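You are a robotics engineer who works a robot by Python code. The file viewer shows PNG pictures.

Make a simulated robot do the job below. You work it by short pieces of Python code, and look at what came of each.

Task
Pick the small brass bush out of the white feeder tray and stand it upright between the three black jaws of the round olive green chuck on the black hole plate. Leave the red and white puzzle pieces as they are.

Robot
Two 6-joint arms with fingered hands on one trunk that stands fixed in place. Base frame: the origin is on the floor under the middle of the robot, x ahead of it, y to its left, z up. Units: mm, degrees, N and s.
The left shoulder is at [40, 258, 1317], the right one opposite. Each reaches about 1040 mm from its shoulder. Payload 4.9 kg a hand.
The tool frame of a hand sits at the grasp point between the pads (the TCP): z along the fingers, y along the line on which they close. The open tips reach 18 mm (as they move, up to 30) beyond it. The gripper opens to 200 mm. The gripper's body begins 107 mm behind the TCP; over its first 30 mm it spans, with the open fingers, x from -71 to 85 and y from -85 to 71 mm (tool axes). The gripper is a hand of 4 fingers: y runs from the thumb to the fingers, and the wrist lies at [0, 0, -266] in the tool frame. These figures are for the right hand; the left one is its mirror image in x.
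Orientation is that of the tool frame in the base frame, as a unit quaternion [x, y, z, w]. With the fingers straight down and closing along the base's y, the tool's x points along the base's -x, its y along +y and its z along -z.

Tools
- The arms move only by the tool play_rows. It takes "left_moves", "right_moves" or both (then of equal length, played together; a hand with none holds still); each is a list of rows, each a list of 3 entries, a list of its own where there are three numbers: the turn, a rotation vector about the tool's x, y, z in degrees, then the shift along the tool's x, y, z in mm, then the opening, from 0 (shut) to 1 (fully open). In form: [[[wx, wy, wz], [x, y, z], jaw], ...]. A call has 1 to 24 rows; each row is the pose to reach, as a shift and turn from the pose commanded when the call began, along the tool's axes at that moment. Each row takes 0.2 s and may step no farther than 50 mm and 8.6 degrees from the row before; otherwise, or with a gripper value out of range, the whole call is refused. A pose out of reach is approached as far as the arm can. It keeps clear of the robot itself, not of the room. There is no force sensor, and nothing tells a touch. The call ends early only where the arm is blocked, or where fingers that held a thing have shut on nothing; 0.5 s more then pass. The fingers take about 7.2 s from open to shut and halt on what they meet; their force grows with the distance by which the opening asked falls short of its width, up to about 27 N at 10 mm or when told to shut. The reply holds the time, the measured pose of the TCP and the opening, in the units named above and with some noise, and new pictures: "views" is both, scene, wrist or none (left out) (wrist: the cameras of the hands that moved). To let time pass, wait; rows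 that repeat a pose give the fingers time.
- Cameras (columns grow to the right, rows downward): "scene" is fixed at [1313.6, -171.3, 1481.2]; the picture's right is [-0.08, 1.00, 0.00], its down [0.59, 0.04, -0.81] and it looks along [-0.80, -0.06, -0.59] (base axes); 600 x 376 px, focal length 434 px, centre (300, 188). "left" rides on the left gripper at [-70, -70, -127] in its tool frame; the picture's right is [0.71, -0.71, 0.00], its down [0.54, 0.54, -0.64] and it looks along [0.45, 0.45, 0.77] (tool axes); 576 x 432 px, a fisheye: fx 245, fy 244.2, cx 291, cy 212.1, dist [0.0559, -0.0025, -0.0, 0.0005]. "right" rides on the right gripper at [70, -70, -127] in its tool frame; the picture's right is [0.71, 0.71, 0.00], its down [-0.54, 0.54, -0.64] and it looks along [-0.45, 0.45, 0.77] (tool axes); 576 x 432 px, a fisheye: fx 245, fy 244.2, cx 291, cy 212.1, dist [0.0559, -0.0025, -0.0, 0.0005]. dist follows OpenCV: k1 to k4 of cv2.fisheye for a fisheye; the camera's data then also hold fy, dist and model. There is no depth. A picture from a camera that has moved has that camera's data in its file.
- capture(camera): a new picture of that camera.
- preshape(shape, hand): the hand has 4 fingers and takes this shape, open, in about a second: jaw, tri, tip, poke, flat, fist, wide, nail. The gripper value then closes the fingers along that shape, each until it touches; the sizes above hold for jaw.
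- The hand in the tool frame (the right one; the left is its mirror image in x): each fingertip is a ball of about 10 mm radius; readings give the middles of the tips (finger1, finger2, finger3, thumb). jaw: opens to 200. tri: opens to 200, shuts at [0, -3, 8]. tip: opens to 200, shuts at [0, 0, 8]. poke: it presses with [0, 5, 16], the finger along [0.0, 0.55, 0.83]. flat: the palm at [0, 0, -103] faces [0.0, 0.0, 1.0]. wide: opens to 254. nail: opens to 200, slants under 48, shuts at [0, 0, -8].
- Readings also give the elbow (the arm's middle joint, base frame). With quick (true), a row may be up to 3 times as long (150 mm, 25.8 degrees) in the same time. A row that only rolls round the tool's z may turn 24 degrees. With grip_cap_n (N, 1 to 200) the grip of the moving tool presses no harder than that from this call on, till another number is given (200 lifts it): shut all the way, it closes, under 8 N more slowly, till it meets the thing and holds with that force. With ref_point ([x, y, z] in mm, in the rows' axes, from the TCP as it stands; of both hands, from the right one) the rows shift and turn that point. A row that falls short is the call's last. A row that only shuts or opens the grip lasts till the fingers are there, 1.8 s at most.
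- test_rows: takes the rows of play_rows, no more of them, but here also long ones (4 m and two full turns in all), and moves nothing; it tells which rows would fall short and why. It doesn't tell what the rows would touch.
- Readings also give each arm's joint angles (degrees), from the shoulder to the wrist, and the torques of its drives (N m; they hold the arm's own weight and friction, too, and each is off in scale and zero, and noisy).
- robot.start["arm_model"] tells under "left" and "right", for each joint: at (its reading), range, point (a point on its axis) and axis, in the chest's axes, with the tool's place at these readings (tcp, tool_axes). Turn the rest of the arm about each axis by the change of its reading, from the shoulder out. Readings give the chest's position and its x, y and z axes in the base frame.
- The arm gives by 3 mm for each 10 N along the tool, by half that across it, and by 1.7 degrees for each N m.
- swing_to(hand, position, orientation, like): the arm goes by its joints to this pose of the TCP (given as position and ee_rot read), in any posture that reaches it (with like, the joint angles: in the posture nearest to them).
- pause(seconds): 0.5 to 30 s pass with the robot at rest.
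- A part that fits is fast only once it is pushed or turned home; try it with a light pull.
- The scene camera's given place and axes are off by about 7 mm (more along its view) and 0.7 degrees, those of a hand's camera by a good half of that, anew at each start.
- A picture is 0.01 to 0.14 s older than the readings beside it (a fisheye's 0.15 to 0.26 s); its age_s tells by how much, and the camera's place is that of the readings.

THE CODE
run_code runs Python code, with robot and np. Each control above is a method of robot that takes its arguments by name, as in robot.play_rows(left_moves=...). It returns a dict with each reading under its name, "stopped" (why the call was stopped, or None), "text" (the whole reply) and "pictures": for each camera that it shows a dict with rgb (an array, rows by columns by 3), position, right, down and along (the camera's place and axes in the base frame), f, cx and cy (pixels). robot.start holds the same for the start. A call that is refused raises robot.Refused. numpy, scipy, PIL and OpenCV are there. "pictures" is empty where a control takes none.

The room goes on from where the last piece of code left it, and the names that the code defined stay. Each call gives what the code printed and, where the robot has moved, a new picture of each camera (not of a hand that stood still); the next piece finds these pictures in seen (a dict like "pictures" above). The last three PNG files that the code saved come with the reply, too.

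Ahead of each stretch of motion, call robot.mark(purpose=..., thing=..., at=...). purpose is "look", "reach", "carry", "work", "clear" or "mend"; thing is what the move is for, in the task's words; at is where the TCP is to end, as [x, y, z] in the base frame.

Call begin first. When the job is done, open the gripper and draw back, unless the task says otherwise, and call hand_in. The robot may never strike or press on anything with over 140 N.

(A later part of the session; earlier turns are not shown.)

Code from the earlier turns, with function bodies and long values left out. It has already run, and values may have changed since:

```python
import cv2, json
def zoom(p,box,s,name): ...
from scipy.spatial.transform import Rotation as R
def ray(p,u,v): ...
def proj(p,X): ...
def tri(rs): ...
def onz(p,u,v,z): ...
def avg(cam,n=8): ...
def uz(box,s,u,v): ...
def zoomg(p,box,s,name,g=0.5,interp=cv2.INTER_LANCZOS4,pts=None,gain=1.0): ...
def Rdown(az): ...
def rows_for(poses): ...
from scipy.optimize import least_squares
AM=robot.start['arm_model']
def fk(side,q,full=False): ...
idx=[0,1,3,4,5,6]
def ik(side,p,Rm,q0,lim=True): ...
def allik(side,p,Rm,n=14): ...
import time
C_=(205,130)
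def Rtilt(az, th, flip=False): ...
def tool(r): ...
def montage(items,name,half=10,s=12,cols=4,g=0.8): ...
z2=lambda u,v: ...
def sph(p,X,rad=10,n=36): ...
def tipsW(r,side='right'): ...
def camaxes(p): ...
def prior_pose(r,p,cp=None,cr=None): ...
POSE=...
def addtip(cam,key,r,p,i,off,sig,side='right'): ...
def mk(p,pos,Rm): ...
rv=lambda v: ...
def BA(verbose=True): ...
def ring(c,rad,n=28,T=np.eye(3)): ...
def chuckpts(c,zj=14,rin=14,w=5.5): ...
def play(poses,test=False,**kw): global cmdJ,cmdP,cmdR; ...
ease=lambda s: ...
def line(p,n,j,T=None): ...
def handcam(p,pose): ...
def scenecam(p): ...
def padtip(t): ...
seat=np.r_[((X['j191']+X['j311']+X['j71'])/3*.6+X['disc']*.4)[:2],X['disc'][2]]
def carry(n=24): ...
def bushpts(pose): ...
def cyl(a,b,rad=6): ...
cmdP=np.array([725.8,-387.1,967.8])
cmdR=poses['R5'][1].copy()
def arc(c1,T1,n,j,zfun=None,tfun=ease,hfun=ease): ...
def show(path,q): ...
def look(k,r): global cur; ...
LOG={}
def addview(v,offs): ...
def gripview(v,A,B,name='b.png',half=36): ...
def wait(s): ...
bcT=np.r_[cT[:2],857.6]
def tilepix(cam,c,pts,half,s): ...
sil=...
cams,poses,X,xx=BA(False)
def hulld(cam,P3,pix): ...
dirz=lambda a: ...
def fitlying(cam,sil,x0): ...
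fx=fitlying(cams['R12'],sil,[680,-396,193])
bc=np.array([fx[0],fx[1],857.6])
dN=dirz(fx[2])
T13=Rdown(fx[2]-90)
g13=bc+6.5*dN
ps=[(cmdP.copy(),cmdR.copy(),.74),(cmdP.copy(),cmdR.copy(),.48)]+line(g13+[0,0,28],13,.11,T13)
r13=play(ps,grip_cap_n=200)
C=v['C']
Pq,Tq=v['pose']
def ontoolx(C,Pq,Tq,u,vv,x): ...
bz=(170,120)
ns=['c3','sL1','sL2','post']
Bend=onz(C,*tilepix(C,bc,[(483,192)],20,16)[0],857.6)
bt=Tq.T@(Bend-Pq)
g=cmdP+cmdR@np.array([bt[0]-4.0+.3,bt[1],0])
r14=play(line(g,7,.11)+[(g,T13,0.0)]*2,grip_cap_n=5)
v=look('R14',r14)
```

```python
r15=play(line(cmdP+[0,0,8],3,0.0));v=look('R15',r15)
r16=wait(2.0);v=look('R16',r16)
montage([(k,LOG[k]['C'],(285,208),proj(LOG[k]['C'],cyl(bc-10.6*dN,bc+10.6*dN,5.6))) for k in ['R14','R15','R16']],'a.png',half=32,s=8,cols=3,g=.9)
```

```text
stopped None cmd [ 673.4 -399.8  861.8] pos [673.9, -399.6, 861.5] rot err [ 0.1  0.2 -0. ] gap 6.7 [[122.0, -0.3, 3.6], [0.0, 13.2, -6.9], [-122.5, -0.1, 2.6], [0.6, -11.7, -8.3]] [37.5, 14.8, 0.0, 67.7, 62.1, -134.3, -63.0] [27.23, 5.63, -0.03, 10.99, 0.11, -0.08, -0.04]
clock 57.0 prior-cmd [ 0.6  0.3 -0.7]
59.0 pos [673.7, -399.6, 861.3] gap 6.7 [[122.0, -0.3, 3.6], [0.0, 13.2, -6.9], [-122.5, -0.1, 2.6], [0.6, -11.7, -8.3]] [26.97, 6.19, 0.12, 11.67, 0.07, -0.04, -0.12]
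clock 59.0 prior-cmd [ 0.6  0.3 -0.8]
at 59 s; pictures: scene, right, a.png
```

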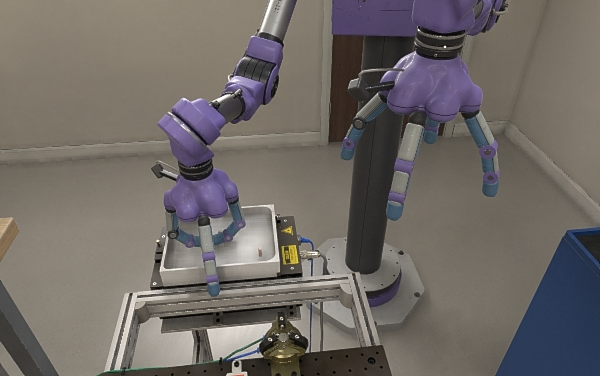

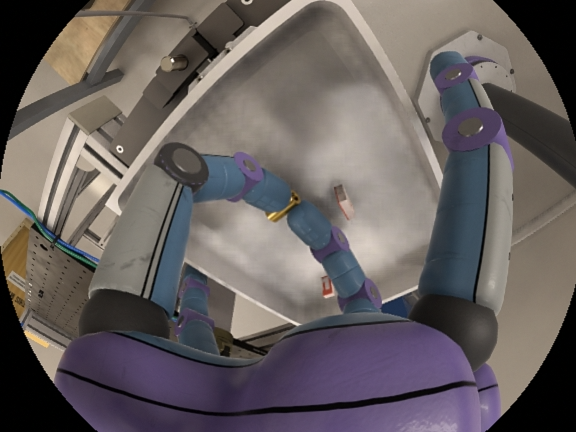

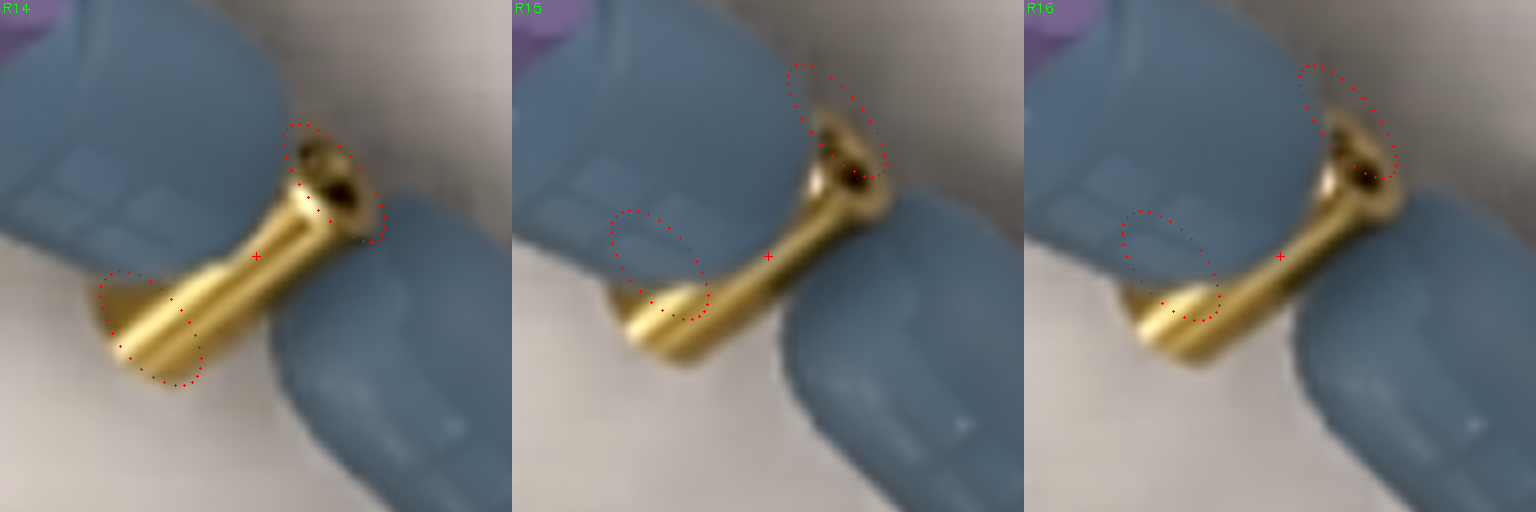

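```python
def body(z,rad): return ring(np.r_[seat[:2],z],rad,40)
edge=[X['plateR']+dirz(281.2)*t for t in np.arange(0,300,8)]
pts=np.vstack([body(846,30),body(830,30),edge])
zoomg(cams['R3'],(15,70,115,170),10,'a.png',.6,pts=pts,gain=1.3)
zoomg(cams['R2'],(30,45,130,145),10,'b.png',.6,pts=pts,gain=1.3)
zoomg(LOG['R13']['C'],(130,200,300,360),6,'c.png',.6,pts=pts,gain=1.2)
```

```text
at 59 s; pictures: a.png, b.png, c.png
```

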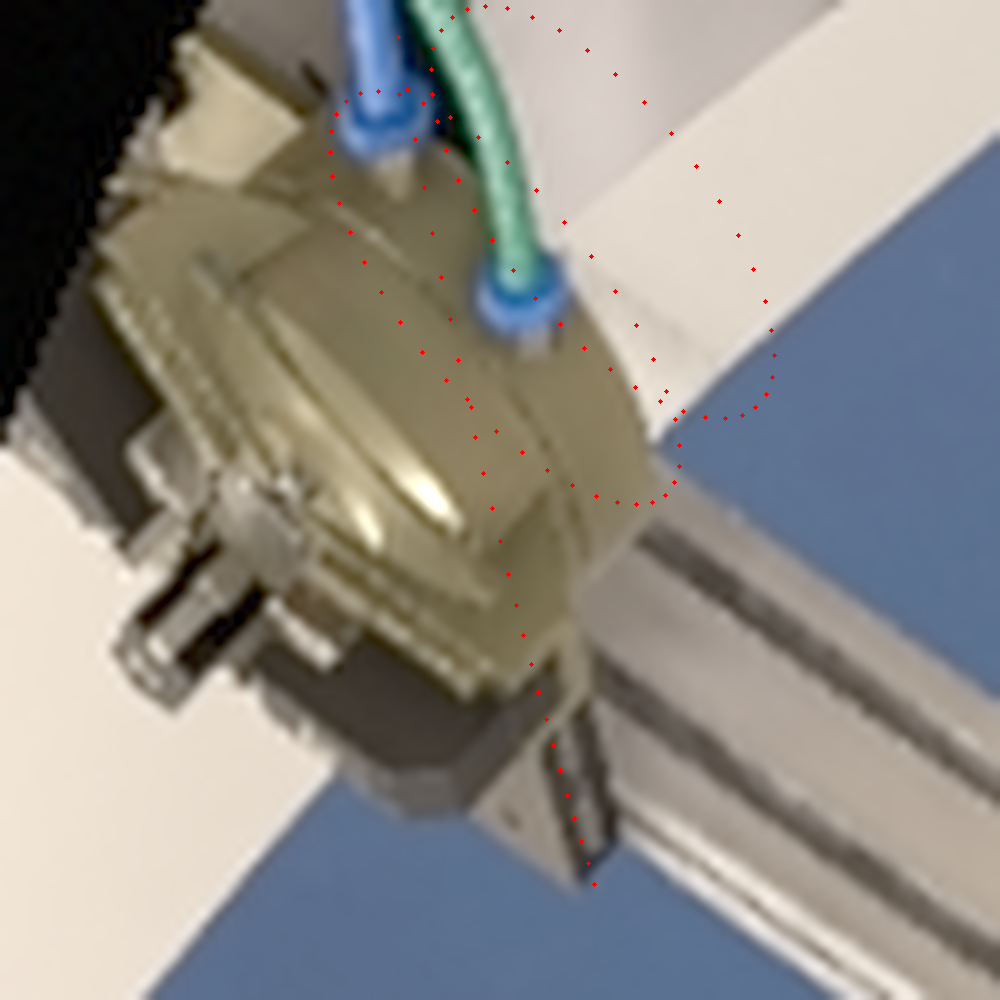

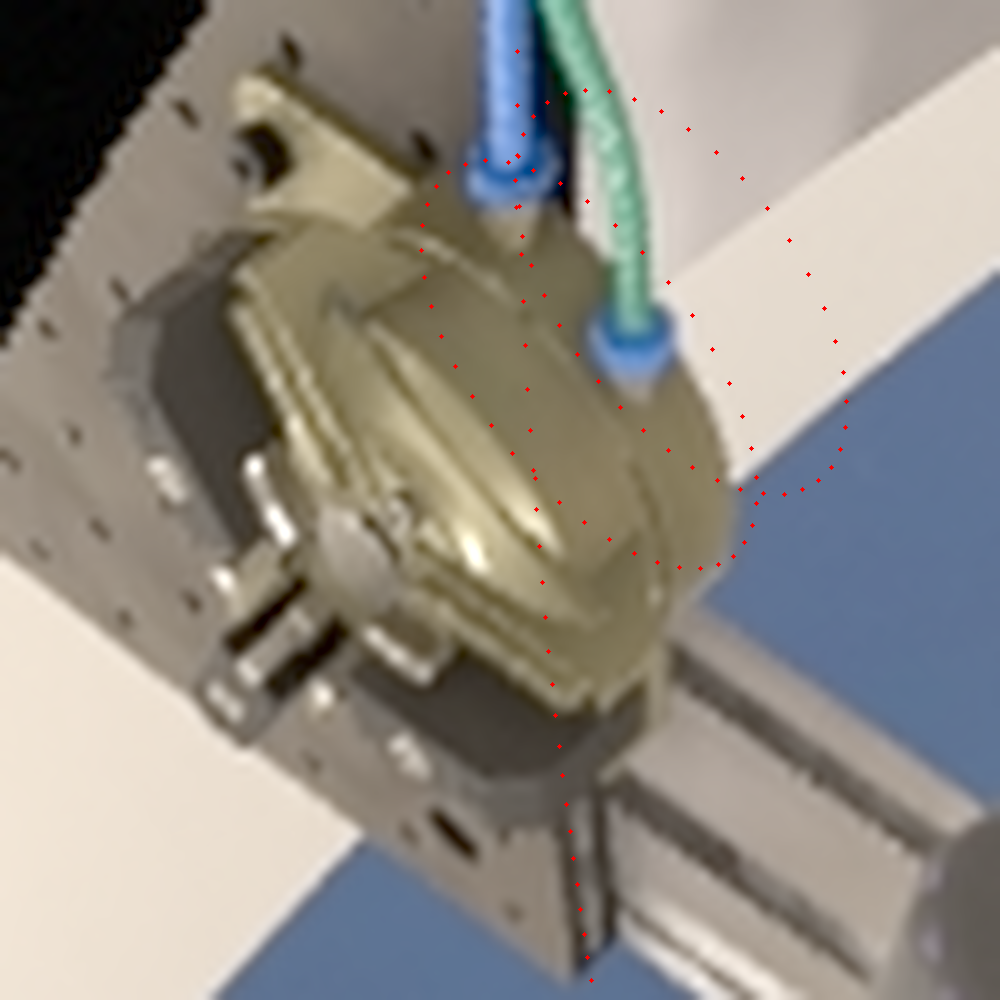

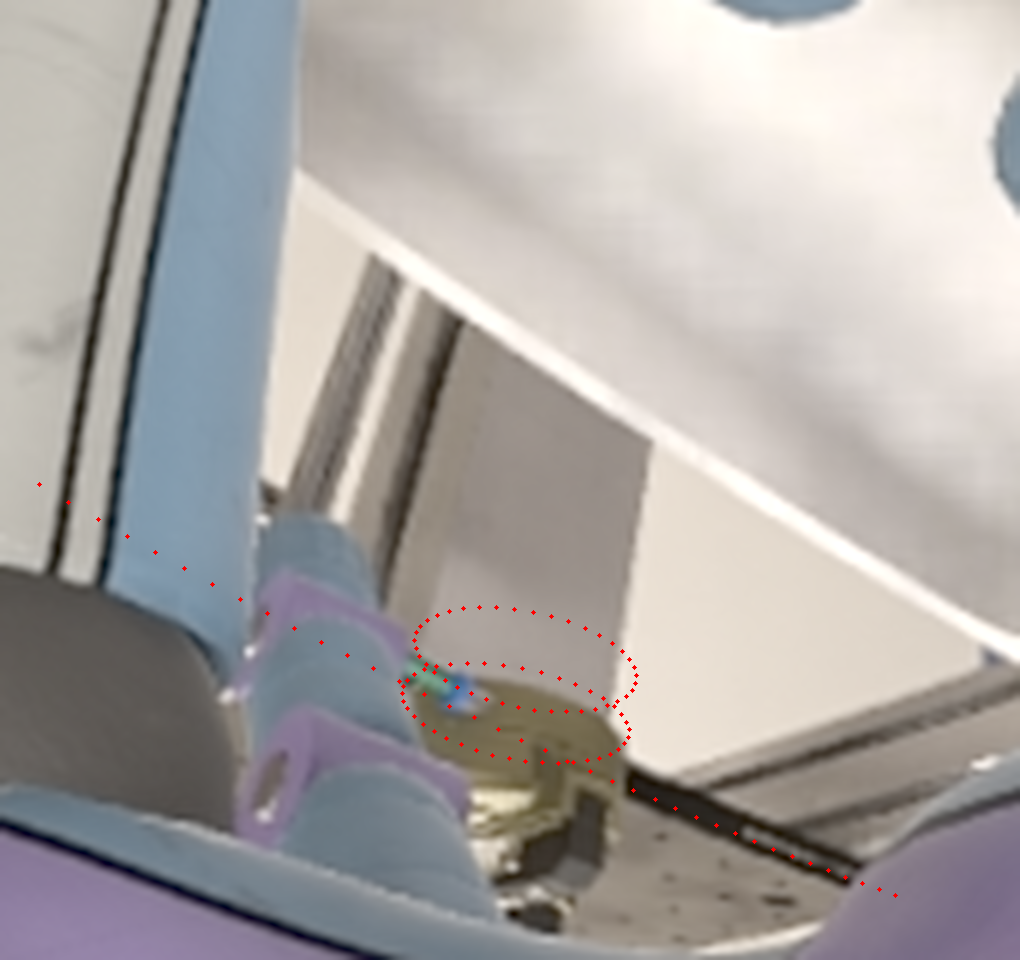

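```python
rs=[]
for c,q in [(LOG['R13']['C'],uz((130,200),6,630,580)),(cams['R0'],uz(C_,6,683,720)),(cams['R3'],uz((15,70),10,700,110)),(cams['R2'],uz((30,45),10,850,150))]:
    o,d=ray(c,*q);o=o.copy();o[2]=0;d[2]=0;rs.append((o,d/np.linalg.norm(d)))
print('column edge',tri(rs))
a=LOG['R15']['H']['rgb'][185:230,262:305].mean(2).astype(np.float32);b=LOG['R16']['H']['rgb'][185:230,262:305].mean(2).astype(np.float32)
print('shift',cv2.phaseCorrelate(a,b,cv2.createHanningWindow(a.shape[::-1],cv2.CV_32F)))
# obstacle boxes in the cell's axes
eu=dirz(11);ev=dirz(101);O=X['c1'].copy();O[2]=0
cell=lambda P:np.stack([(P-O)@eu,(P-O)@ev,np.asarray(P)[...,2]],-1)
for n in ['c3','frameL','frameR','plateR','sR1','disc','post']: print(n,cell(X[n]))
```

```text
column edge (array([ 930.2, -147.3,    0. ]), [0.98847728505541, 0.5753796294653739, 0.06145014331079324, 0.522562452443708])
shift ((0.46600118562766824, 0.5100690195386264), 0.9986858286680999)
c3 [173.7 221.7 882. ]
frameL [178.4 -70.8 836. ]
frameR [178.  378.  837.3]
plateR [349.3 376.7 846.4]
sR1 [ 14.  246.3 843.8]
disc [340.1 214.6 883.1]
post [ 77.  -19.3 870.9]
at 59 s; pictures: none, as the robot has not moved
```

```python
def poly(pts,rad,n=3):
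    pts=np.array(pts,float);out=[np.r_[pts[0],rad]]
    for a,b in zip(pts,pts[1:]): out+=[np.r_[a+(b-a)*i/n,rad] for i in range(1,n+1)]
    return out
def handspheres(spare,pinch,mirror=False):
    S=[]
    for s in (1,-1):
        S+=poly([(s*a,0,b) for a,b in spare],13)+poly([(0,s*a,b) for a,b in pinch],12)
        S+=[np.array([s*48,0,-125,26.]),np.array([0,s*48,-125,26.])]
    S+=[np.array(x,float) for x in [(0,0,-140,50),(0,0,-190,36),(0,0,-225,42),(0,0,-266,60),(80,-80,-145,25),(90,-90,-165,14),(55,-55,-145,15)]]
    S=np.array(S)
    if mirror:S[:,0]*=-1
    return S
HS=handspheres([(50,-108),(88,-55),(107,-18),(122,3)],[(50,-108),(62,-50),(37,-18),(13,-8)])
HS=np.vstack([HS,[[-11,0,-2,7]]])
op=[(50,-108),(88,-55),(105,-17),(110,8)]
LS=handspheres(op,op,True);LS[:,:3]=POSE['L'][0]+LS[:,:3]@POSE['L'][1].T
LS=np.vstack([LS,poly([(738,-31,1377),(380,108,1268)],50,8)])
BOX={'tray':(0,174,0,222,700,882),'feeder':(0,174,-28,330,700,845),'post':(50,115,-28,0,800,872),'bar':(178,206,-71,378,785,837),'sideR':(178,349,330,378,785,837),'sideL':(178,349,-71,-25,785,837),'plate':(349,750,-71,378,834,850),'col':(388,500,130,283,0,835),'hose':(315,352,100,186,845,866)}
BB=np.array(list(BOX.values()),float);NAMES=list(BOX)+['jaws','chuck','left']
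def clear(P_,T,elbow=None,S=None):
    S=HS if S is None else S
    W=P_+S[:,:3]@T.T;rad=S[:,3]
    if elbow is not None:
        w=P_-266*T[:,2];W=np.vstack([W,[w+(elbow-w)*t for t in (.2,.4,.6,.8,1)]]);rad=np.r_[rad,[55]*5]
    c=cell(W);q=np.maximum(BB[None,:,0::2]-c[:,None],c[:,None]-BB[None,:,1::2])
    D=[np.linalg.norm(np.maximum(q,0),axis=2)+np.minimum(q.max(2),0)]
    rr=np.linalg.norm(W[:,:2]-seat[:2],axis=1)
    for R_,z0,z1 in [(46,865,899),(29,847,866)]:
        q=np.c_[rr-R_,np.maximum(z0-W[:,2],W[:,2]-z1)];D.append((np.linalg.norm(np.maximum(q,0),axis=1)+np.minimum(q.max(1),0))[:,None])
    D.append((np.linalg.norm(W[:,None]-LS[None,:,:3],axis=2)-LS[None,:,3]).min(1)[:,None])
    return np.hstack(D)-rad[:,None]
for az in [-15,-20,-25]:
    for th,z in [(78,940),(88,918),(88,910),(92,910)]:
        T=Rtilt(az,th,True);p=np.r_[seat[:2],z]+2*T[:,2];q,e=ik('right',p,T,[35,-10,0,40,-100,-35,-150])
        print(az,th,z,q[idx],round(e,1),{n:int(d) for n,d in zip(NAMES,clear(p,T,fk('right',q,True)[2][3]).min(0)) if d<45})
```

```text
-15 78 940 [  33.   -10.    50.5  -89.5  -26.4 -172. ] 37.5 {'plate': 18, 'hose': 31, 'jaws': 3, 'chuck': 0, 'left': 43}
-15 88 918 [  30.3   -9.1   51.1 -107.   -25.  -156.4] 0.0 {'tray': 26, 'feeder': 22, 'bar': 17, 'plate': 21, 'col': 34, 'hose': 36, 'jaws': 1, 'chuck': 13}
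-15 88 910 [  30.8   -9.    49.3 -110.   -25.6 -152.8] 0.0 {'tray': 21, 'feeder': 14, 'bar': 10, 'sideR': 41, 'plate': 27, 'col': 34, 'hose': 33, 'jaws': -6, 'chuck': 20}
-15 92 910 [  32.1   -8.7   44.5 -123.7  -30.1 -136.5] 0.0 {'tray': 15, 'feeder': -4, 'bar': 6, 'sideR': 35, 'plate': 24, 'col': 27, 'hose': 31, 'jaws': -6, 'chuck': 20}
-20 78 940 [  34.9  -11.8   48.5  -85.7  -34.1 -172. ] 30.0 {'plate': 17, 'hose': 33, 'jaws': 3, 'chuck': 0, 'left': 34}
-20 88 918 [  32.6  -10.8   47.1 -104.8  -32.8 -154.8] 0.0 {'tray': 29, 'feeder': 24, 'bar': 19, 'sideR': 37, 'plate': 21, 'col': 34, 'hose': 38, 'jaws': 1, 'chuck': 13}
-20 88 910 [  33.2  -10.6   45.  -107.   -33.5 -151.7] 0.0 {'tray': 24, 'feeder': 16, 'bar': 13, 'sideR': 33, 'plate': 27, 'col': 34, 'hose': 33, 'jaws': -6, 'chuck': 20}
-20 92 910 [  34.8  -10.3   39.7 -117.8  -37.8 -138.2] 0.0 {'tray': 19, 'feeder': 0, 'bar': 10, 'sideR': 29, 'plate': 24, 'col': 27, 'hose': 32, 'jaws': -6, 'chuck': 20}
-25 78 940 [  36.8  -13.3   46.7  -81.8  -41.2 -172. ] 20.3 {'plate': 16, 'hose': 34, 'jaws': 3, 'chuck': 0, 'left': 27}
-25 88 918 [  35.8  -12.2   41.5 -103.   -41.1 -151.6] 0.0 {'tray': 35, 'feeder': 31, 'bar': 23, 'sideR': 30, 'plate': 20, 'col': 34, 'hose': 39, 'jaws': 1, 'chuck': 13}
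-25 88 910 [  36.6  -12.    39.1 -104.6  -41.9 -148.8] 0.0 {'tray': 30, 'feeder': 24, 'bar': 17, 'sideR': 25, 'plate': 26, 'col': 34, 'hose': 34, 'jaws': -6, 'chuck': 20}
-25 92 910 [  38.8  -11.6   32.6 -113.4  -46.5 -136.8] 0.0 {'tray': 25, 'feeder': 8, 'bar': 15, 'sideR': 22, 'plate': 23, 'col': 27, 'hose': 33, 'jaws': -6, 'chuck': 20}
at 59 s; pictures: none, as the robot has not moved
```

```python
from scipy.interpolate import BSpline
AZP=-25
Tend=Rtilt(AZP,85,True);pend=np.r_[seat[:2],938]-62*dirz(AZP)
qe,e=ik('right',pend,Tend,[35,-12,0,45,-100,-40,-150]);print(qe,e,{n:int(d) for n,d in zip(NAMES,clear(pend,Tend,fk('right',qe,True)[2][3]).min(0))})
pst=cmdP+[0,0,52]
qs,e=ik('right',pst,cmdR,r16['right_joint angles']);print(qs,e)
NC=7;kn=np.r_[[0]*3,np.linspace(0,1,NC-2),[1]*3];ss=np.linspace(0,1,26)
rg=np.array(AM['right']['range'])[idx]
def spl(x): return BSpline(kn,np.vstack([qs[idx],x.reshape(-1,6),qe[idx]]),3)
def full(q6): q=np.zeros(7);q[idx]=q6;return q
marg=np.array([32,32,32,28,28,28,28,25,25,22,22,35.])
def cost(x):
    Q=spl(x)(ss);res=[];Ps=[]
    for s_,q6 in zip(ss,Q):
        P_,T,pts=fk('right',full(q6),True);Ps.append(P_)
        res.append(np.maximum(marg-clear(P_,T,pts[3]).min(0),0)*2)
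    Ps=np.array(Ps)
    res+=[np.diff(Q,axis=0).ravel()*.6,np.diff(Q,2,axis=0).ravel()*2,np.diff(Ps,axis=0).ravel()*.5,np.diff(Ps,2,axis=0).ravel()*1.5,np.maximum(rg[:,0]+8-Q,0).ravel()*5,np.maximum(Q-rg[:,1]+8,0).ravel()*5]
    return np.concatenate(res)
x0=[]
for t in [1/12,1/4,.5,.75,11/12]:
    q=qs+(qe-qs)*t;P_,T=fk('right',q);want=pst+(pend-pst)*t+np.array([0,-40,110])*np.sin(np.pi*t)
    U,_,Vt=np.linalg.svd(T);x0.append(ik('right',want,U@Vt,q)[0][idx])
t0=time.time();sol=least_squares(cost,np.ravel(x0),max_nfev=40,diff_step=1e-4);print(time.time()-t0,sol.cost)
for s_ in ss:
    q=full(spl(sol.x)(s_));P_,T,pts=fk('right',q,True);d=clear(P_,T,pts[3]).min(0)
    print(P_,np.round(T[:,2]*100),'f3',P_+T@[-122,0,3],q[idx],NAMES[d.argmin()],int(d.min()),int(d[-1]))
```

```text
[  23.1  -17.6    0.    63.4  -92.2  -38.4 -172. ] 5.5588200450904415 {'tray': 58, 'feeder': 31, 'post': 247, 'bar': 24, 'sideR': 32, 'sideL': 264, 'plate': 55, 'col': 91, 'hose': 68, 'jaws': 26, 'chuck': 37, 'left': 75}
[  39.6   15.5    0.    71.7   71.5 -146.1  -53.8] 5.322416401897909e-13
14.740671157836914 2115.4607307174365
[ 673.4 -399.8  913.8] [  -0.    0. -100.] f3 [ 789.9 -363.6  910.8] [  39.6   15.5   71.7   71.5 -146.1  -53.8] tray 26 195
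[ 679.  -396.5  919.1] [  3. -10. -99.] f3 [ 791.8 -350.   915. ] [  38.9   12.6   74.3   62.2 -144.7  -61. ] tray 30 177
[ 684.7 -392.2  924.2] [  7. -18. -98.] f3 [ 793.8 -337.8  919. ] [  37.9    9.9   76.8   52.9 -141.8  -68.3] tray 31 152
[ 690.6 -387.5  928.5] [ 12. -25. -96.] f3 [ 796.1 -326.5  922.5] [  36.6    7.5   79.2   43.8 -137.7  -75.6] tray 34 131
[ 697.1 -382.7  931.8] [ 17. -31. -93.] f3 [ 799.  -316.   925.3] [  35.1    5.2   81.4   34.8 -132.6  -82.9] tray 37 113
[ 704.2 -377.9  934.3] [ 23. -36. -90.] f3 [ 802.3 -305.8  927.2] [  33.4    2.9   83.3   25.9 -126.6  -90.1] tray 40 96
[ 711.8 -373.1  936.4] [ 29. -41. -86.] f3 [ 805.8 -295.7  928.1] [  31.7    0.8   85.    17.3 -120.   -97.4] tray 39 82
[ 719.6 -367.9  938.2] [ 35. -45. -82.] f3 [ 808.8 -285.2  927.6] [  29.8   -1.4   86.4    8.8 -113.  -104.6] tray 37 70
[ 727.4 -362.3  940.1] [ 42. -49. -77.] f3 [ 811.2 -274.7  925.6] [  28.    -3.5   87.3    0.7 -105.8 -111.7] tray 36 60
[ 735.  -356.6  942.2] [ 47. -52. -71.] f3 [ 812.9 -264.9  921.9] [  26.2   -5.5   87.9   -7.3  -98.6 -118.6] tray 35 52
[ 742.5 -350.9  944.4] [ 52. -55. -65.] f3 [ 813.9 -256.   916.1] [  24.7   -7.4   87.8  -15.   -91.6 -125.2] jaws 32 45
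[ 750.  -344.8  946.3] [ 56. -58. -59.] f3 [ 814.6 -248.6  908. ] [  23.5   -9.1   87.2  -22.4  -85.1 -131.6] jaws 27 40
[ 757.7 -338.5  947.4] [ 60. -60. -53.] f3 [ 815.1 -243.1  897.3] [  22.7  -10.6   85.8  -29.6  -79.2 -137.5] jaws 24 36
[ 766.1 -332.   947.4] [ 62. -63. -47.] f3 [ 815.6 -240.1  884.2] [  22.4  -11.8   83.6  -36.6  -74.2 -142.9] jaws 22 34
[ 775.3 -325.3  946.4] [ 64. -64. -41.] f3 [ 816.4 -239.5  870. ] [  22.6  -12.7   80.8  -43.3  -70.1 -147.8] jaws 21 34
[ 785.  -318.1  944.6] [ 66. -65. -36.] f3 [ 817.7 -240.6  856.2] [  23.2  -13.4   77.5  -49.7  -66.6 -152. ] jaws 22 36
[ 795.  -310.2  942.6] [ 68. -66. -31.] f3 [ 819.8 -242.3  844.3] [  24.   -13.9   74.1  -55.7  -63.6 -155.4] jaws 25 41
[ 804.9 -301.6  940.7] [ 70. -66. -27.] f3 [ 822.9 -243.5  834.9] [  24.7  -14.2   70.8  -61.3  -60.9 -157.9] jaws 28 42
[ 814.2 -292.2  939. ] [ 73. -65. -23.] f3 [ 827.2 -242.8  828.1] [  25.4  -14.4   67.9  -66.4  -58.2 -159.5] bar 27 35
[ 822.5 -281.9  937.7] [ 75. -63. -19.] f3 [ 832.8 -239.1  823.9] [  25.7  -14.6   65.8  -71.1  -55.2 -160. ] bar 27 34
[ 829.4 -270.6  937. ] [ 78. -60. -16.] f3 [ 839.  -231.6  821.8] [  25.7  -14.8   64.5  -75.2  -52.  -159.6] chuck 24 34
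[ 834.7 -258.3  936.6] [ 81. -56. -14.] f3 [ 844.2 -221.7  820.5] [  25.3  -15.    63.8  -79.   -48.7 -159.1] chuck 21 34
[ 838.4 -244.9  936.3] [ 84. -53. -12.] f3 [ 847.2 -211.   819.4] [  24.8  -15.3   63.6  -82.5  -45.4 -159.2] chuck 21 37
[ 840.5 -230.2  936.2] [ 87. -49. -10.] f3 [ 847.  -201.3  817.8] [  24.2  -15.8   63.6  -85.8  -42.5 -160.9] jaws 21 45
[ 841.2 -214.1  936. ] [ 89. -46.  -8.] f3 [ 843.2 -194.7  815.5] [  23.6  -16.5   63.6  -89.   -40.1 -164.9] jaws 21 56
[ 840.7 -196.3  935.7] [ 90. -43.  -7.] f3 [ 835.7 -193.3  813.8] [  23.1  -17.6   63.4  -92.2  -38.4 -172. ] bar 23 78
at 59 s; pictures: none, as the robot has not moved
```

```python
Tend=Rtilt(-31,87,True);pend=np.r_[seat[:2],932]-45*dirz(0)
qe,e=ik('right',pend,Tend,[35,-12,0,45,-100,-40,-150]);print(qe,e,{n:int(d) for n,d in zip(NAMES,clear(pend,Tend,fk('right',qe,True)[2][3]).min(0))})
marg=np.array([32,32,32,28,28,28,28,25,25,25,20,35.])
sol=least_squares(cost,sol.x,max_nfev=40,diff_step=1e-4);print(sol.cost)
# dense path: straight lift, then the spline; retimed by a common arc length
dense=[(cmdP+(pst-cmdP)*t,cmdR) for t in np.linspace(0,1,40)[:-1]]
for s_ in np.linspace(0,1,300):
    P_,T=fk('right',full(spl(sol.x)(s_)));U,_,Vt=np.linalg.svd(T);dense.append((P_,U@Vt))
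L=np.r_[0,np.cumsum([np.hypot(np.linalg.norm(a[0]-b[0]),2.2*np.degrees(R.from_matrix(a[1].T@b[1]).magnitude())) for a,b in zip(dense,dense[1:])])]
N=36;vel=np.minimum(1,np.minimum(np.arange(1,N+1)/4.,np.arange(N,0,-1)/5.));sv=np.cumsum(vel)/vel.sum()*L[-1]
path=[dense[min(np.searchsorted(L,s_-1e-6),len(dense)-1)]+(0.0,) for s_ in sv]
q=np.array(r16['right_joint angles'])
for (p,T,_),(pp,Tq,_) in zip(path,[(cmdP,cmdR,0)]+path):
    q,e=ik('right',p,T,q);d=clear(p,T,fk('right',q,True)[2][3]).min(0)
    print(p,round(np.linalg.norm(p-pp),1),round(np.degrees(R.from_matrix(Tq.T@T).magnitude()),1),q[idx],NAMES[d.argmin()],int(d.min()),int(d[-1]))
print(play(path[:14],test=True));print(play(path[1::2],test=True))
```

```text
[  27.8  -15.9    0.    55.7  -93.8  -46.4 -163.1] 7.762648632411421e-13 {'tray': 48, 'feeder': 26, 'post': 230, 'bar': 27, 'sideR': 31, 'sideL': 237, 'plate': 48, 'col': 82, 'hose': 44, 'jaws': 15, 'chuck': 27, 'left': 70}
1219.7764162901722
[ 673.4 -399.8  865.8] 4.0 0.0 [  37.4   14.9   68.2   62.7 -135.1  -62.5] tray -21 197
[ 673.4 -399.8  873.8] 8.0 0.0 [  37.8   15.    68.9   64.  -136.8  -61.2] tray -13 197
[ 673.4 -399.8  884.5] 10.7 0.0 [  38.2   15.2   69.7   65.9 -139.2  -59.4] tray -2 199
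[ 673.4 -399.8  900.5] 16.0 0.0 [  38.9   15.4   70.8   68.8 -142.9  -56.4] tray 13 199
[ 673.9 -399.6  914.2] 13.7 0.7 [  39.6   15.3   71.9   70.8 -146.1  -54.4] tray 27 194
[ 677.7 -397.2  917.9] 5.8 5.8 [  39.1   13.2   73.7   64.1 -145.2  -59.5] tray 30 182
[ 682.5 -393.8  922.3] 7.4 6.2 [  38.3   10.8   75.9   56.  -143.1  -65.9] tray 31 160
[ 687.5 -389.9  926.3] 7.5 5.6 [  37.2    8.6   78.    47.9 -139.9  -72.2] tray 33 140
[ 693.4 -385.5  929.7] 8.1 5.6 [  35.9    6.3   80.2   39.2 -135.4  -79.2] tray 35 121
[ 700.4 -380.6  932.5] 9.0 5.9 [  34.2    4.    82.3   30.  -129.6  -86.7] tray 39 103
[ 707.4 -376.1  934.5] 8.5 5.5 [  32.6    1.9   84.    21.7 -123.5  -93.7] tray 39 89
[ 714.6 -371.3  936. ] 8.8 5.7 [  30.8   -0.1   85.5   13.6 -117.1 -100.7] tray 37 77
[ 721.1 -366.5  937.2] 8.2 5.4 [  29.2   -1.9   86.7    6.5 -111.  -107. ] tray 35 67
[ 727.6 -361.7  938.5] 8.2 5.6 [  27.6   -3.7   87.4   -0.4 -104.8 -113.3] tray 34 59
[ 733.9 -356.8  940. ] 8.1 5.9 [  26.1   -5.4   87.9   -7.   -98.7 -119.4] tray 33 52
[ 740.2 -352.   941.5] 8.1 6.1 [  24.7   -7.    87.9  -13.4  -92.7 -125.3] tray 32 46
[ 746.  -347.5  943. ] 7.4 5.7 [  23.7   -8.3   87.5  -19.1  -87.7 -130.5] jaws 30 42
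[ 751.9 -343.   944.2] 7.6 5.9 [  23.    -9.5   86.8  -24.6  -82.9 -135.4] jaws 28 39
[ 757.6 -338.9  945. ] 7.0 5.5 [  22.6  -10.5   85.7  -29.4  -79.1 -139.6] jaws 27 37
[ 764.3 -334.2  945.7] 8.2 6.3 [  22.4  -11.4   84.1  -34.7  -75.3 -143.9] jaws 26 35
[ 770.7 -329.7  945.9] 7.8 5.8 [  22.5  -12.1   82.3  -39.3  -72.2 -147.5] jaws 25 34
[ 777.4 -324.8  945.9] 8.3 5.8 [  22.7  -12.7   80.3  -43.8  -69.4 -150.8] jaws 24 34
[ 784.2 -319.6  945.8] 8.6 5.7 [  23.1  -13.2   78.2  -48.2  -67.  -153.8] jaws 24 35
[ 790.4 -314.6  945.6] 7.9 5.0 [  23.5  -13.6   76.3  -52.1  -65.  -156.1] jaws 25 37
[ 797.3 -308.7  945.4] 9.1 5.4 [  24.   -13.9   74.   -56.4  -62.9 -158.4] jaws 27 41
[ 804.7 -301.7  945.3] 10.2 5.7 [  24.6  -14.3   71.6  -61.1  -60.7 -160.5] jaws 29 40
[ 811.1 -295.1  945.4] 9.2 4.8 [  25.1  -14.5   69.5  -65.2  -58.9 -161.9] bar 28 35
[ 817.8 -287.3  945.6] 10.3 4.9 [  25.5  -14.8   67.3  -69.8  -57.  -163. ] bar 28 33
[ 824.6 -278.1  945.7] 11.5 4.9 [  26.   -15.    65.   -74.6  -55.  -163.7] bar 28 38
[ 831.  -268.   945.1] 11.9 4.5 [  26.4  -15.2   62.9  -79.3  -53.  -164. ] jaws 27 46
[ 836.5 -258.1  943.7] 11.4 3.7 [  26.8  -15.4   61.1  -83.3  -51.3 -164. ] jaws 25 56
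[ 842.1 -246.2  940.9] 13.4 3.7 [  27.1  -15.6   59.1  -87.5  -49.5 -163.8] chuck 25 63
[ 845.9 -237.   937.8] 10.5 2.5 [  27.4  -15.7   57.7  -90.3  -48.2 -163.5] jaws 21 65
[ 848.6 -229.7  934.9] 8.3 1.8 [  27.6  -15.8   56.6  -92.2  -47.2 -163.3] jaws 18 67
[ 850.3 -224.6  932.6] 5.8 1.1 [  27.7  -15.9   55.9  -93.5  -46.6 -163.1] jaws 15 70
[ 850.7 -223.3  932. ] 1.5 0.3 [  27.8  -15.9   55.7  -93.8  -46.4 -163.1] jaws 15 70
every row is in reach
right fingertips at the last pose, as now bent (base frame): [[648.0, -454.0, 950.0], [716.0, -352.0, 936.0], [810.0, -273.0, 923.0], [732.0, -363.0, 952.0]]
right hand would fall short: row 10, 11, 12, 13, 14, 15, 16, 17, 18 (row 10: the arm would meet the robot's body; short by 5.0 mm and 4.0 degrees; no clear posture reaches the last pose from here; it does with the tool turned by [1.0, -1.0, 30.0] degrees about the base axes)
right fingertips at the last pose, as now bent (base frame): [[859.0, -229.0, 1054.0], [838.0, -231.0, 933.0], [848.0, -222.0, 810.0], [851.0, -209.0, 933.0]]
at 59 s; pictures: scene
```

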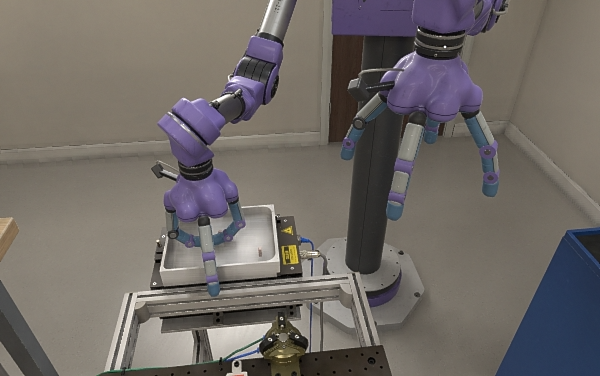

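```python
qnow=np.array(r16['right_joint angles'])
def ortho(T): U,_,Vt=np.linalg.svd(T);return U@Vt
def jpath(qs_,n=8):
    out=[];qq=[]
    for a,b in zip([qnow]+qs_,qs_):
        for i in range(1,n+1):
            q=np.array(a)+(np.array(b)-a)*i/n;P_,T=fk('right',q);out.append((P_,ortho(T),0.));qq.append(q)
    return out,qq
import re
for j1,j4 in [(22,45),(28,40),(33,35),(38,30)]:
    ps,qq=jpath([np.array([j1,0,0,j4,60,-120,-63.]),np.array([j1,-22,0,j4,60,-120,-63.])],11)
    t=play(ps,test=True).split('\n')[0];m=re.search(r'row (\d+)',t)
    print(j1,j4,qq[int(m.group(1))-1] if m else '',t[:260])
```

```text
22 45 [  22.  -12.    0.   45.   60. -120.  -63.] right hand would fall short: row 17, 18, 19, 20, 21, 22 (row 17: the arm would meet the robot's body; short by 20.0 mm and 1.0 degrees; no clear posture reaches the last pose from here)
28 40 [  28.  -14.    0.   40.   60. -120.  -63.] right hand would fall short: row 18, 19, 20, 21, 22 (row 18: the arm would meet the robot's body; short by 20.0 mm and 1.0 degrees; no clear posture reaches the last pose from here)
33 35 [  33.  -16.    0.   35.   60. -120.  -63.] right hand would fall short: row 19, 20, 21, 22 (row 19: the arm would meet the robot's body; short by 29.0 mm and 2.0 degrees; no clear posture reaches the last pose from here)
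38 30 [  38.  -16.    0.   30.   60. -120.  -63.] right hand would fall short: row 19, 20, 21, 22 (row 19: the arm would meet the robot's body; short by 7.0 mm and 0.0 degrees; no clear posture reaches the last pose from here)
at 59 s; pictures: scene
```

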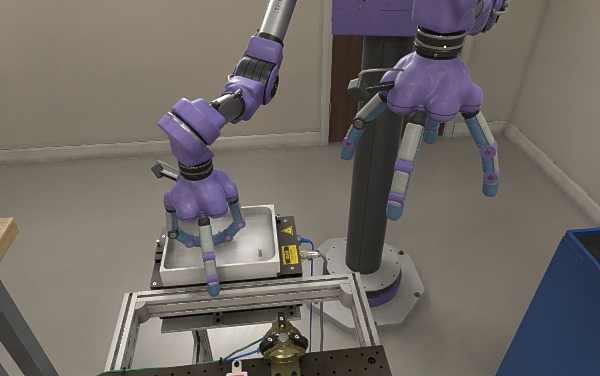

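```python
Tend=Rtilt(-24,89,True);pend=np.r_[seat[:2],924]+2*Tend[:,2]
qe,e=ik('right',pend,Tend,[35,-12,0,45,-100,-40,-150]);dend=clear(pend,Tend,fk('right',qe,True)[2][3]).min(0);print(qe,e,dict(zip(NAMES,dend.astype(int).tolist())))
marg=np.array([30,28,30,24,26,28,24,25,22,24,20,35.]);ss=np.linspace(0,1,32)
def cost(x):
    Q=spl(x)(ss);res=[];Ps=[]
    for s_,q6 in zip(ss,Q):
        P_,T,pts=fk('right',full(q6),True);Ps.append(P_)
        w=np.clip((np.linalg.norm(P_-pend)-25)/40,0,1);m=np.minimum(marg,dend+(marg-dend)*w)
        res.append(np.maximum(m-clear(P_,T,pts[3]).min(0),0)*2.5)
    Ps=np.array(Ps)
    res+=[np.diff(Q,axis=0).ravel()*.6,np.diff(Q,2,axis=0).ravel()*2,np.diff(Ps,axis=0).ravel()*.5,np.diff(Ps,2,axis=0).ravel()*1.5,np.maximum(rg[:,0]+6-Q,0).ravel()*8,np.maximum(Q-rg[:,1]+6,0).ravel()*8,np.maximum(-9.2-.31*(Q[:,0]-22)-Q[:,1],0)*30]
    return np.concatenate(res)
sol=least_squares(cost,sol.x,max_nfev=70,diff_step=1e-4);print(sol.cost)
dense=[(cmdP+(pst-cmdP)*t,cmdR) for t in np.linspace(0,1,80)[:-1]]
for s_ in np.linspace(0,1,800):
    P_,T=fk('right',full(spl(sol.x)(s_)));dense.append((P_,ortho(T)))
L=np.r_[0,np.cumsum([np.hypot(np.linalg.norm(a[0]-b[0]),2.2*np.degrees(R.from_matrix(a[1].T@b[1]).magnitude())) for a,b in zip(dense,dense[1:])])]
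def timed(l0,l1,N):
    vel=np.minimum(1,np.minimum(np.arange(1,N+1)/3.,np.arange(N,0,-1)/3.));sv=l0+np.cumsum(vel)/vel.sum()*(l1-l0)
    return [dense[min(np.searchsorted(L,s_-1e-6),len(dense)-1)]+(0.0,) for s_ in sv],sv
path,sv=timed(0,L[-1],38)
q=qnow
for l_,(p,T,_),(pp,Tq,_) in zip(sv,path,[(cmdP,cmdR,0)]+path):
    q,e=ik('right',p,T,q);d=clear(p,T,fk('right',q,True)[2][3]).min(0)
    print(int(l_),p,round(np.linalg.norm(p-pp),1),round(np.degrees(R.from_matrix(Tq.T@T).magnitude()),1),q[idx],'f3',p+T@[-122,0,3],NAMES[d.argmin()],int(d.min()),int(d[-1]))
print(play(path[1::2],test=True));print(play(path[0:16:3]+path[20:],test=True))
```

```text
[  35.   -12.     0.    43.2 -104.6  -39.6 -151.3] 4.280463454595146e-13 {'tray': 36, 'feeder': 31, 'post': 236, 'bar': 26, 'sideR': 34, 'sideL': 221, 'plate': 15, 'col': 33, 'hose': 34, 'jaws': 7, 'chuck': 8, 'left': 69}
1070.0944538357835
4 [ 673.4 -399.8  867.1] 5.3 0.0 [  37.5   14.9   68.4   62.9 -135.3  -62.3] f3 [ 789.9 -363.6  864.1] tray -19 197
14 [ 673.4 -399.8  876.9] 9.9 0.0 [  37.9   15.1   69.1   64.6 -137.5  -60.7] f3 [ 789.9 -363.6  873.9] tray -10 198
29 [ 673.4 -399.8  891.4] 14.5 0.0 [  38.5   15.3   70.2   67.1 -140.8  -58.1] f3 [ 789.9 -363.6  888.4] tray 4 200
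43 [ 673.4 -399.8  905.9] 14.5 0.0 [  39.2   15.4   71.2   69.9 -144.2  -55.4] f3 [ 789.9 -363.6  902.9] tray 18 197
58 [ 675.7 -400.1  916.1] 10.4 2.8 [  39.2   14.7   72.9   68.1 -145.3  -56.3] f3 [ 791.3 -360.8  913.5] tray 29 191
73 [ 680.9 -400.   920.1] 6.6 5.9 [  38.3   12.7   75.3   60.  -142.9  -61.9] f3 [ 794.2 -354.8  917.7] tray 29 176
87 [ 686.4 -399.   923.2] 6.4 5.9 [  37.4   10.3   77.3   50.8 -139.7  -67.9] f3 [ 797.5 -348.8  919.9] tray 29 154
102 [ 692.  -397.4  925.7] 6.3 5.9 [  36.3    7.7   78.8   40.8 -135.6  -74.2] f3 [ 801.  -342.8  920.6] tray 31 132
116 [ 697.6 -395.3  927.9] 6.5 5.9 [  35.2    5.    79.9   30.6 -130.9  -80.7] f3 [ 804.2 -336.4  920.2] tray 35 109
131 [ 703.2 -392.6  930.1] 6.6 5.9 [  34.1    2.5   80.8   20.6 -125.7  -87.2] f3 [ 807.  -329.4  919.1] tray 34 88
146 [ 708.7 -389.5  932.5] 6.7 6.0 [  32.8    0.1   81.5   11.4 -120.4  -93.9] f3 [ 809.  -321.6  917.3] tray 33 70
160 [ 714.  -385.9  934.9] 6.8 6.0 [  31.5   -2.    82.1    3.2 -115.  -100.6] f3 [ 809.8 -313.1  914.8] tray 33 56
175 [ 718.9 -382.1  936.8] 6.4 5.9 [  30.1   -3.7   82.8   -3.6 -109.8 -107.2] f3 [ 809.4 -304.4  911.3] tray 32 45
190 [ 723.7 -378.2  938.2] 6.4 5.9 [  28.7   -5.1   83.5   -9.5 -104.7 -113.7] f3 [ 808.1 -295.9  906.8] tray 32 39
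204 [ 728.7 -374.3  939. ] 6.4 5.9 [  27.3   -6.3   84.1  -14.4  -99.7 -120.1] f3 [ 806.3 -288.   901.3] tray 31 35
219 [ 734.1 -370.4  939.5] 6.7 5.9 [  26.    -7.2   84.5  -18.8  -94.8 -126.4] f3 [ 804.5 -281.   895.2] tray 31 34
233 [ 740.3 -366.3  939.7] 7.4 6.0 [  24.9   -7.9   84.7  -22.7  -90.  -132.5] f3 [ 803.  -275.   888.5] tray 30 35
248 [ 747.1 -362.4  939.9] 7.8 5.6 [  24.    -8.4   84.5  -26.2  -85.4 -138. ] f3 [ 802.6 -270.4  882. ] tray 30 36
263 [ 754.7 -358.7  940.3] 8.5 5.2 [  23.5   -8.9   84.   -29.3  -81.2 -142.8] f3 [ 803.5 -267.2  875.9] tray 30 37
277 [ 763.4 -354.8  940.9] 9.5 5.0 [  23.3   -9.2   83.   -32.5  -77.2 -147. ] f3 [ 806.  -264.9  870.3] tray 30 37
292 [ 772.9 -350.7  941.6] 10.4 4.9 [  23.3   -9.4   81.6  -35.7  -73.4 -150.8] f3 [ 809.9 -263.4  864.8] tray 30 36
307 [ 782.8 -346.5  942.1] 10.7 4.6 [  23.6   -9.6   79.9  -38.8  -70.  -154. ] f3 [ 814.7 -262.6  859.4] tray 30 35
321 [ 792.6 -342.1  942.2] 10.8 4.4 [  24.1   -9.8   78.   -42.1  -66.9 -156.7] f3 [ 819.8 -262.3  854. ] jaws 27 35
336 [ 802.2 -337.5  942. ] 10.7 4.3 [  24.8  -10.    75.8  -45.4  -64.2 -158.9] f3 [ 825.  -262.4  848.5] jaws 25 34
350 [ 811.7 -332.2  941.3] 10.9 4.4 [  25.6  -10.2   73.4  -49.   -61.6 -160.9] f3 [ 830.3 -262.7  842.7] jaws 24 35
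365 [ 821.1 -326.1  940.1] 11.2 4.6 [  26.5  -10.5   70.7  -52.9  -59.3 -162.6] f3 [ 835.3 -263.2  836.5] jaws 24 36
380 [ 829.5 -319.7  938.5] 10.7 4.5 [  27.3  -10.8   68.   -56.8  -57.4 -163.9] f3 [ 839.5 -263.6  830.6] jaws 24 39
394 [ 837.1 -312.5  936.7] 10.7 4.5 [  28.2  -11.1   65.2  -60.9  -55.7 -165. ] f3 [ 843.1 -263.8  824.9] jaws 24 43
409 [ 844.2 -304.7  934.9] 10.7 4.4 [  29.1  -11.4   62.5  -65.1  -54.2 -165.8] f3 [ 846.6 -263.7  820. ] jaws 24 49
423 [ 851.2 -296.   933.3] 11.2 4.4 [  30.   -11.7   59.8  -69.5  -52.7 -166.1] f3 [ 850.4 -262.9  815.9] jaws 23 55
438 [ 857.8 -287.1  932. ] 11.2 4.0 [  30.8  -12.    57.1  -73.9  -51.3 -166.1] f3 [ 854.6 -261.4  812.7] jaws 22 62
453 [ 864.4 -277.4  931. ] 11.7 3.8 [  31.7  -12.3   54.5  -78.5  -49.9 -165.5] f3 [ 859.6 -259.   810.4] jaws 19 61
467 [ 871.4 -266.7  930. ] 12.8 3.8 [  32.5  -12.4   51.9  -83.5  -48.3 -164.3] f3 [ 865.8 -255.1  808.7] jaws 13 59
482 [ 877.9 -256.2  929.2] 12.4 3.3 [  33.2  -12.5   49.5  -88.4  -46.5 -162.4] f3 [ 872.7 -250.   807.4] jaws 12 60
497 [ 884.4 -245.5  928.1] 12.5 3.1 [  33.9  -12.5   47.2  -93.5  -44.6 -159.8] f3 [ 880.5 -243.4  806.2] chuck 9 62
511 [ 891.1 -234.5  926.5] 13.0 3.1 [  34.5  -12.3   45.1  -99.   -42.3 -156.1] f3 [ 889.3 -234.8  804.5] chuck 8 65
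521 [ 895.7 -227.1  924.8] 8.8 2.3 [  34.8  -12.1   43.7 -102.9  -40.5 -152.9] f3 [ 895.6 -227.8  802.8] jaws 7 68
526 [ 897.6 -224.1  924. ] 3.7 1.0 [  35.   -12.    43.2 -104.6  -39.6 -151.3] f3 [ 898.4 -224.5  801.9] jaws 7 69
every row is in reach
right fingertips at the last pose, as now bent (base frame): [[903.0, -227.0, 1046.0], [885.0, -233.0, 924.0], [899.0, -225.0, 802.0], [896.0, -211.0, 924.0]]
every row is in reach
right fingertips at the last pose, as now bent (base frame): [[903.0, -227.0, 1046.0], [885.0, -233.0, 924.0], [899.0, -225.0, 802.0], [896.0, -211.0, 924.0]]
at 59 s; pictures: scene
```

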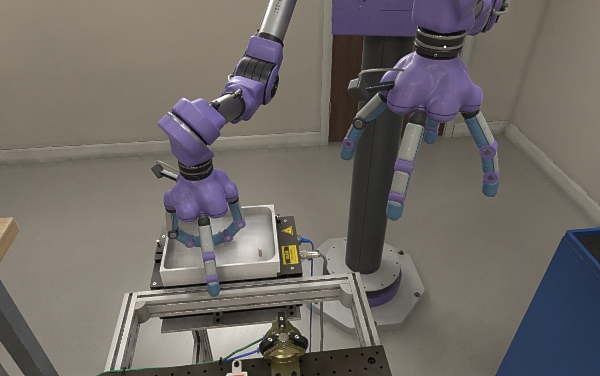

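```python
robot.mark(purpose='carry',thing='small brass bush',at=(pend-[0,0,14]).tolist())
path,_=timed(0,225,20)
r17=play(path);v=look('R17',r17)
montage([(k,LOG[k]['C'],(285,208)) for k in ['R16','R17']]+[('S',v['S'],proj(v['S'],cmdP))],'a.png',half=32,s=8,cols=3,g=.9)
```

```text
stopped None cmd [ 736.4 -368.9  939.6] pos [734.7, -369.1, 939.7] rot err [ 0.   0.1 -0.2] gap 6.7 [[122.0, -0.3, 3.6], [0.0, 13.2, -6.9], [-122.5, -0.1, 2.6], [0.6, -11.7, -8.3]] [25.4, -7.4, 0.0, 84.9, -20.1, -93.2, -128.8] [23.91, -2.5, 0.01, 11.86, -0.96, 0.25, -0.08]
clock 63.5 prior-cmd [-1.  -0.5 -0.2]
at 63 s; pictures: scene, right, a.png
```

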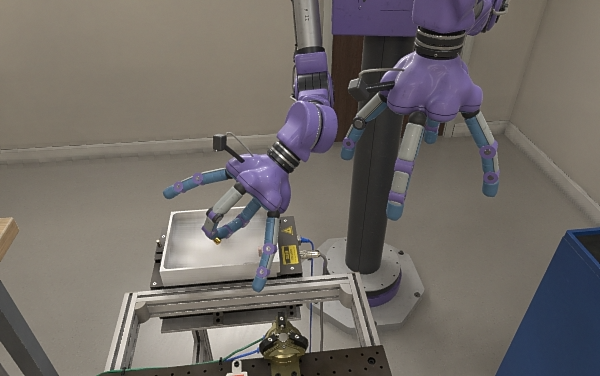

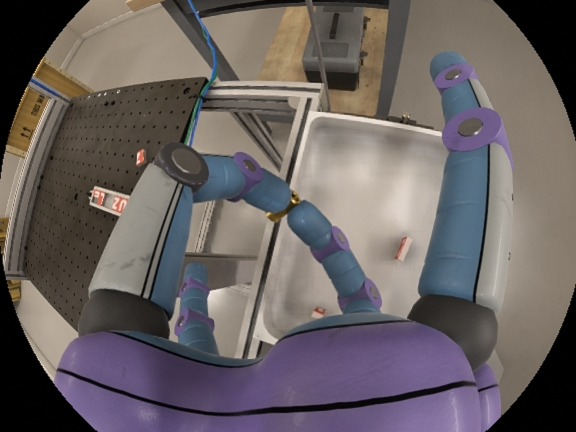

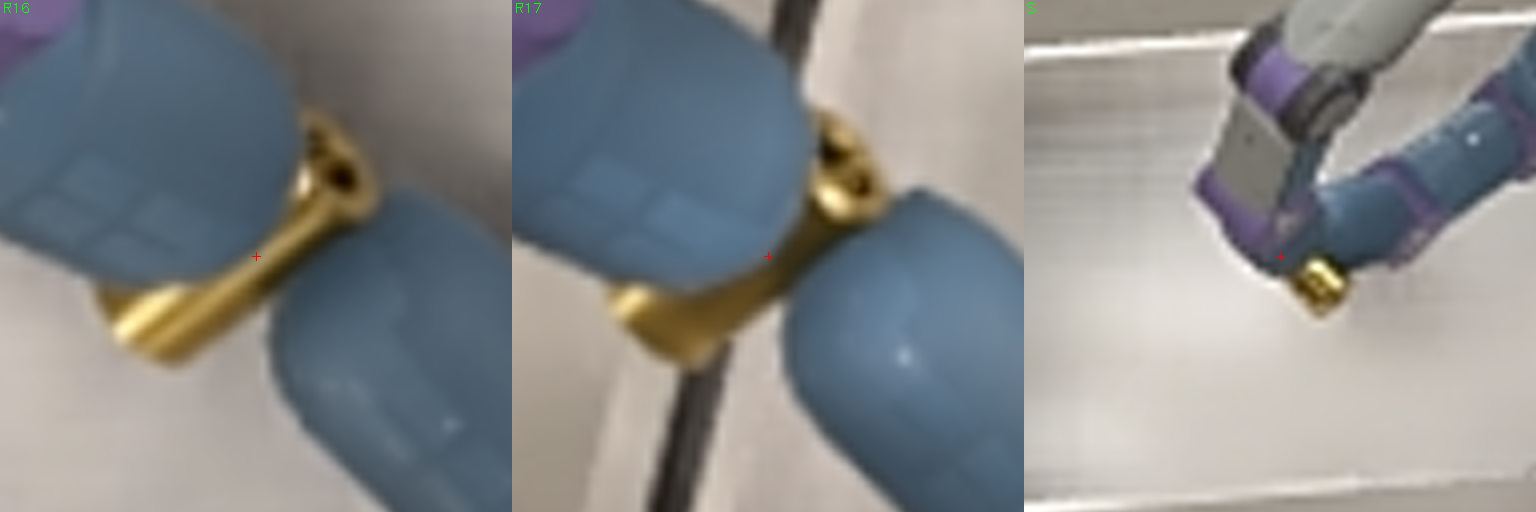

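```python
path,_=timed(225,455,19)
print(play(path,test=True))
r18=play(path);v=look('R18',r18)
tB=np.array([4.5,0,-2.]);tA=tB-[21.2,0,0]
def both(v,half=(70,50),name='a.png'):
    P_,T=v['pose'];pts=np.vstack([cyl(P_+T@tA,P_+T@tB,5.7),chuckpts(seat,15)])
    zoomg(v['C'],(170,170,320,320),7,'a.png',.7,pts=pts)
    zoomg(v['S'],(220,270,330,370),10,'b.png',.7,pts=pts)
both(v)
```

```text
every row is in reach
right fingertips at the last pose, as now bent (base frame): [[875.0, -297.0, 1051.0], [852.0, -282.0, 931.0], [861.0, -259.0, 810.0], [866.0, -262.0, 933.0]]
stopped None cmd [ 865.5 -275.8  930.8] pos [865.3, -276.2, 931.0] rot err [ 0.1 -0.2 -0.1] gap 6.8 [[121.2, -0.1, 3.6], [0.0, 13.2, -6.9], [-121.5, 0.2, 3.8], [-0.2, -11.7, -9.0]] [31.9, -12.3, 0.0, 54.0, -79.5, -49.7, -164.9] [27.29, -5.24, 0.02, 12.72, -1.06, -0.15, -0.05]
clock 67.7 prior-cmd [0.5 0.4 0. ]
at 68 s; pictures: scene, right, a.png, b.png
```

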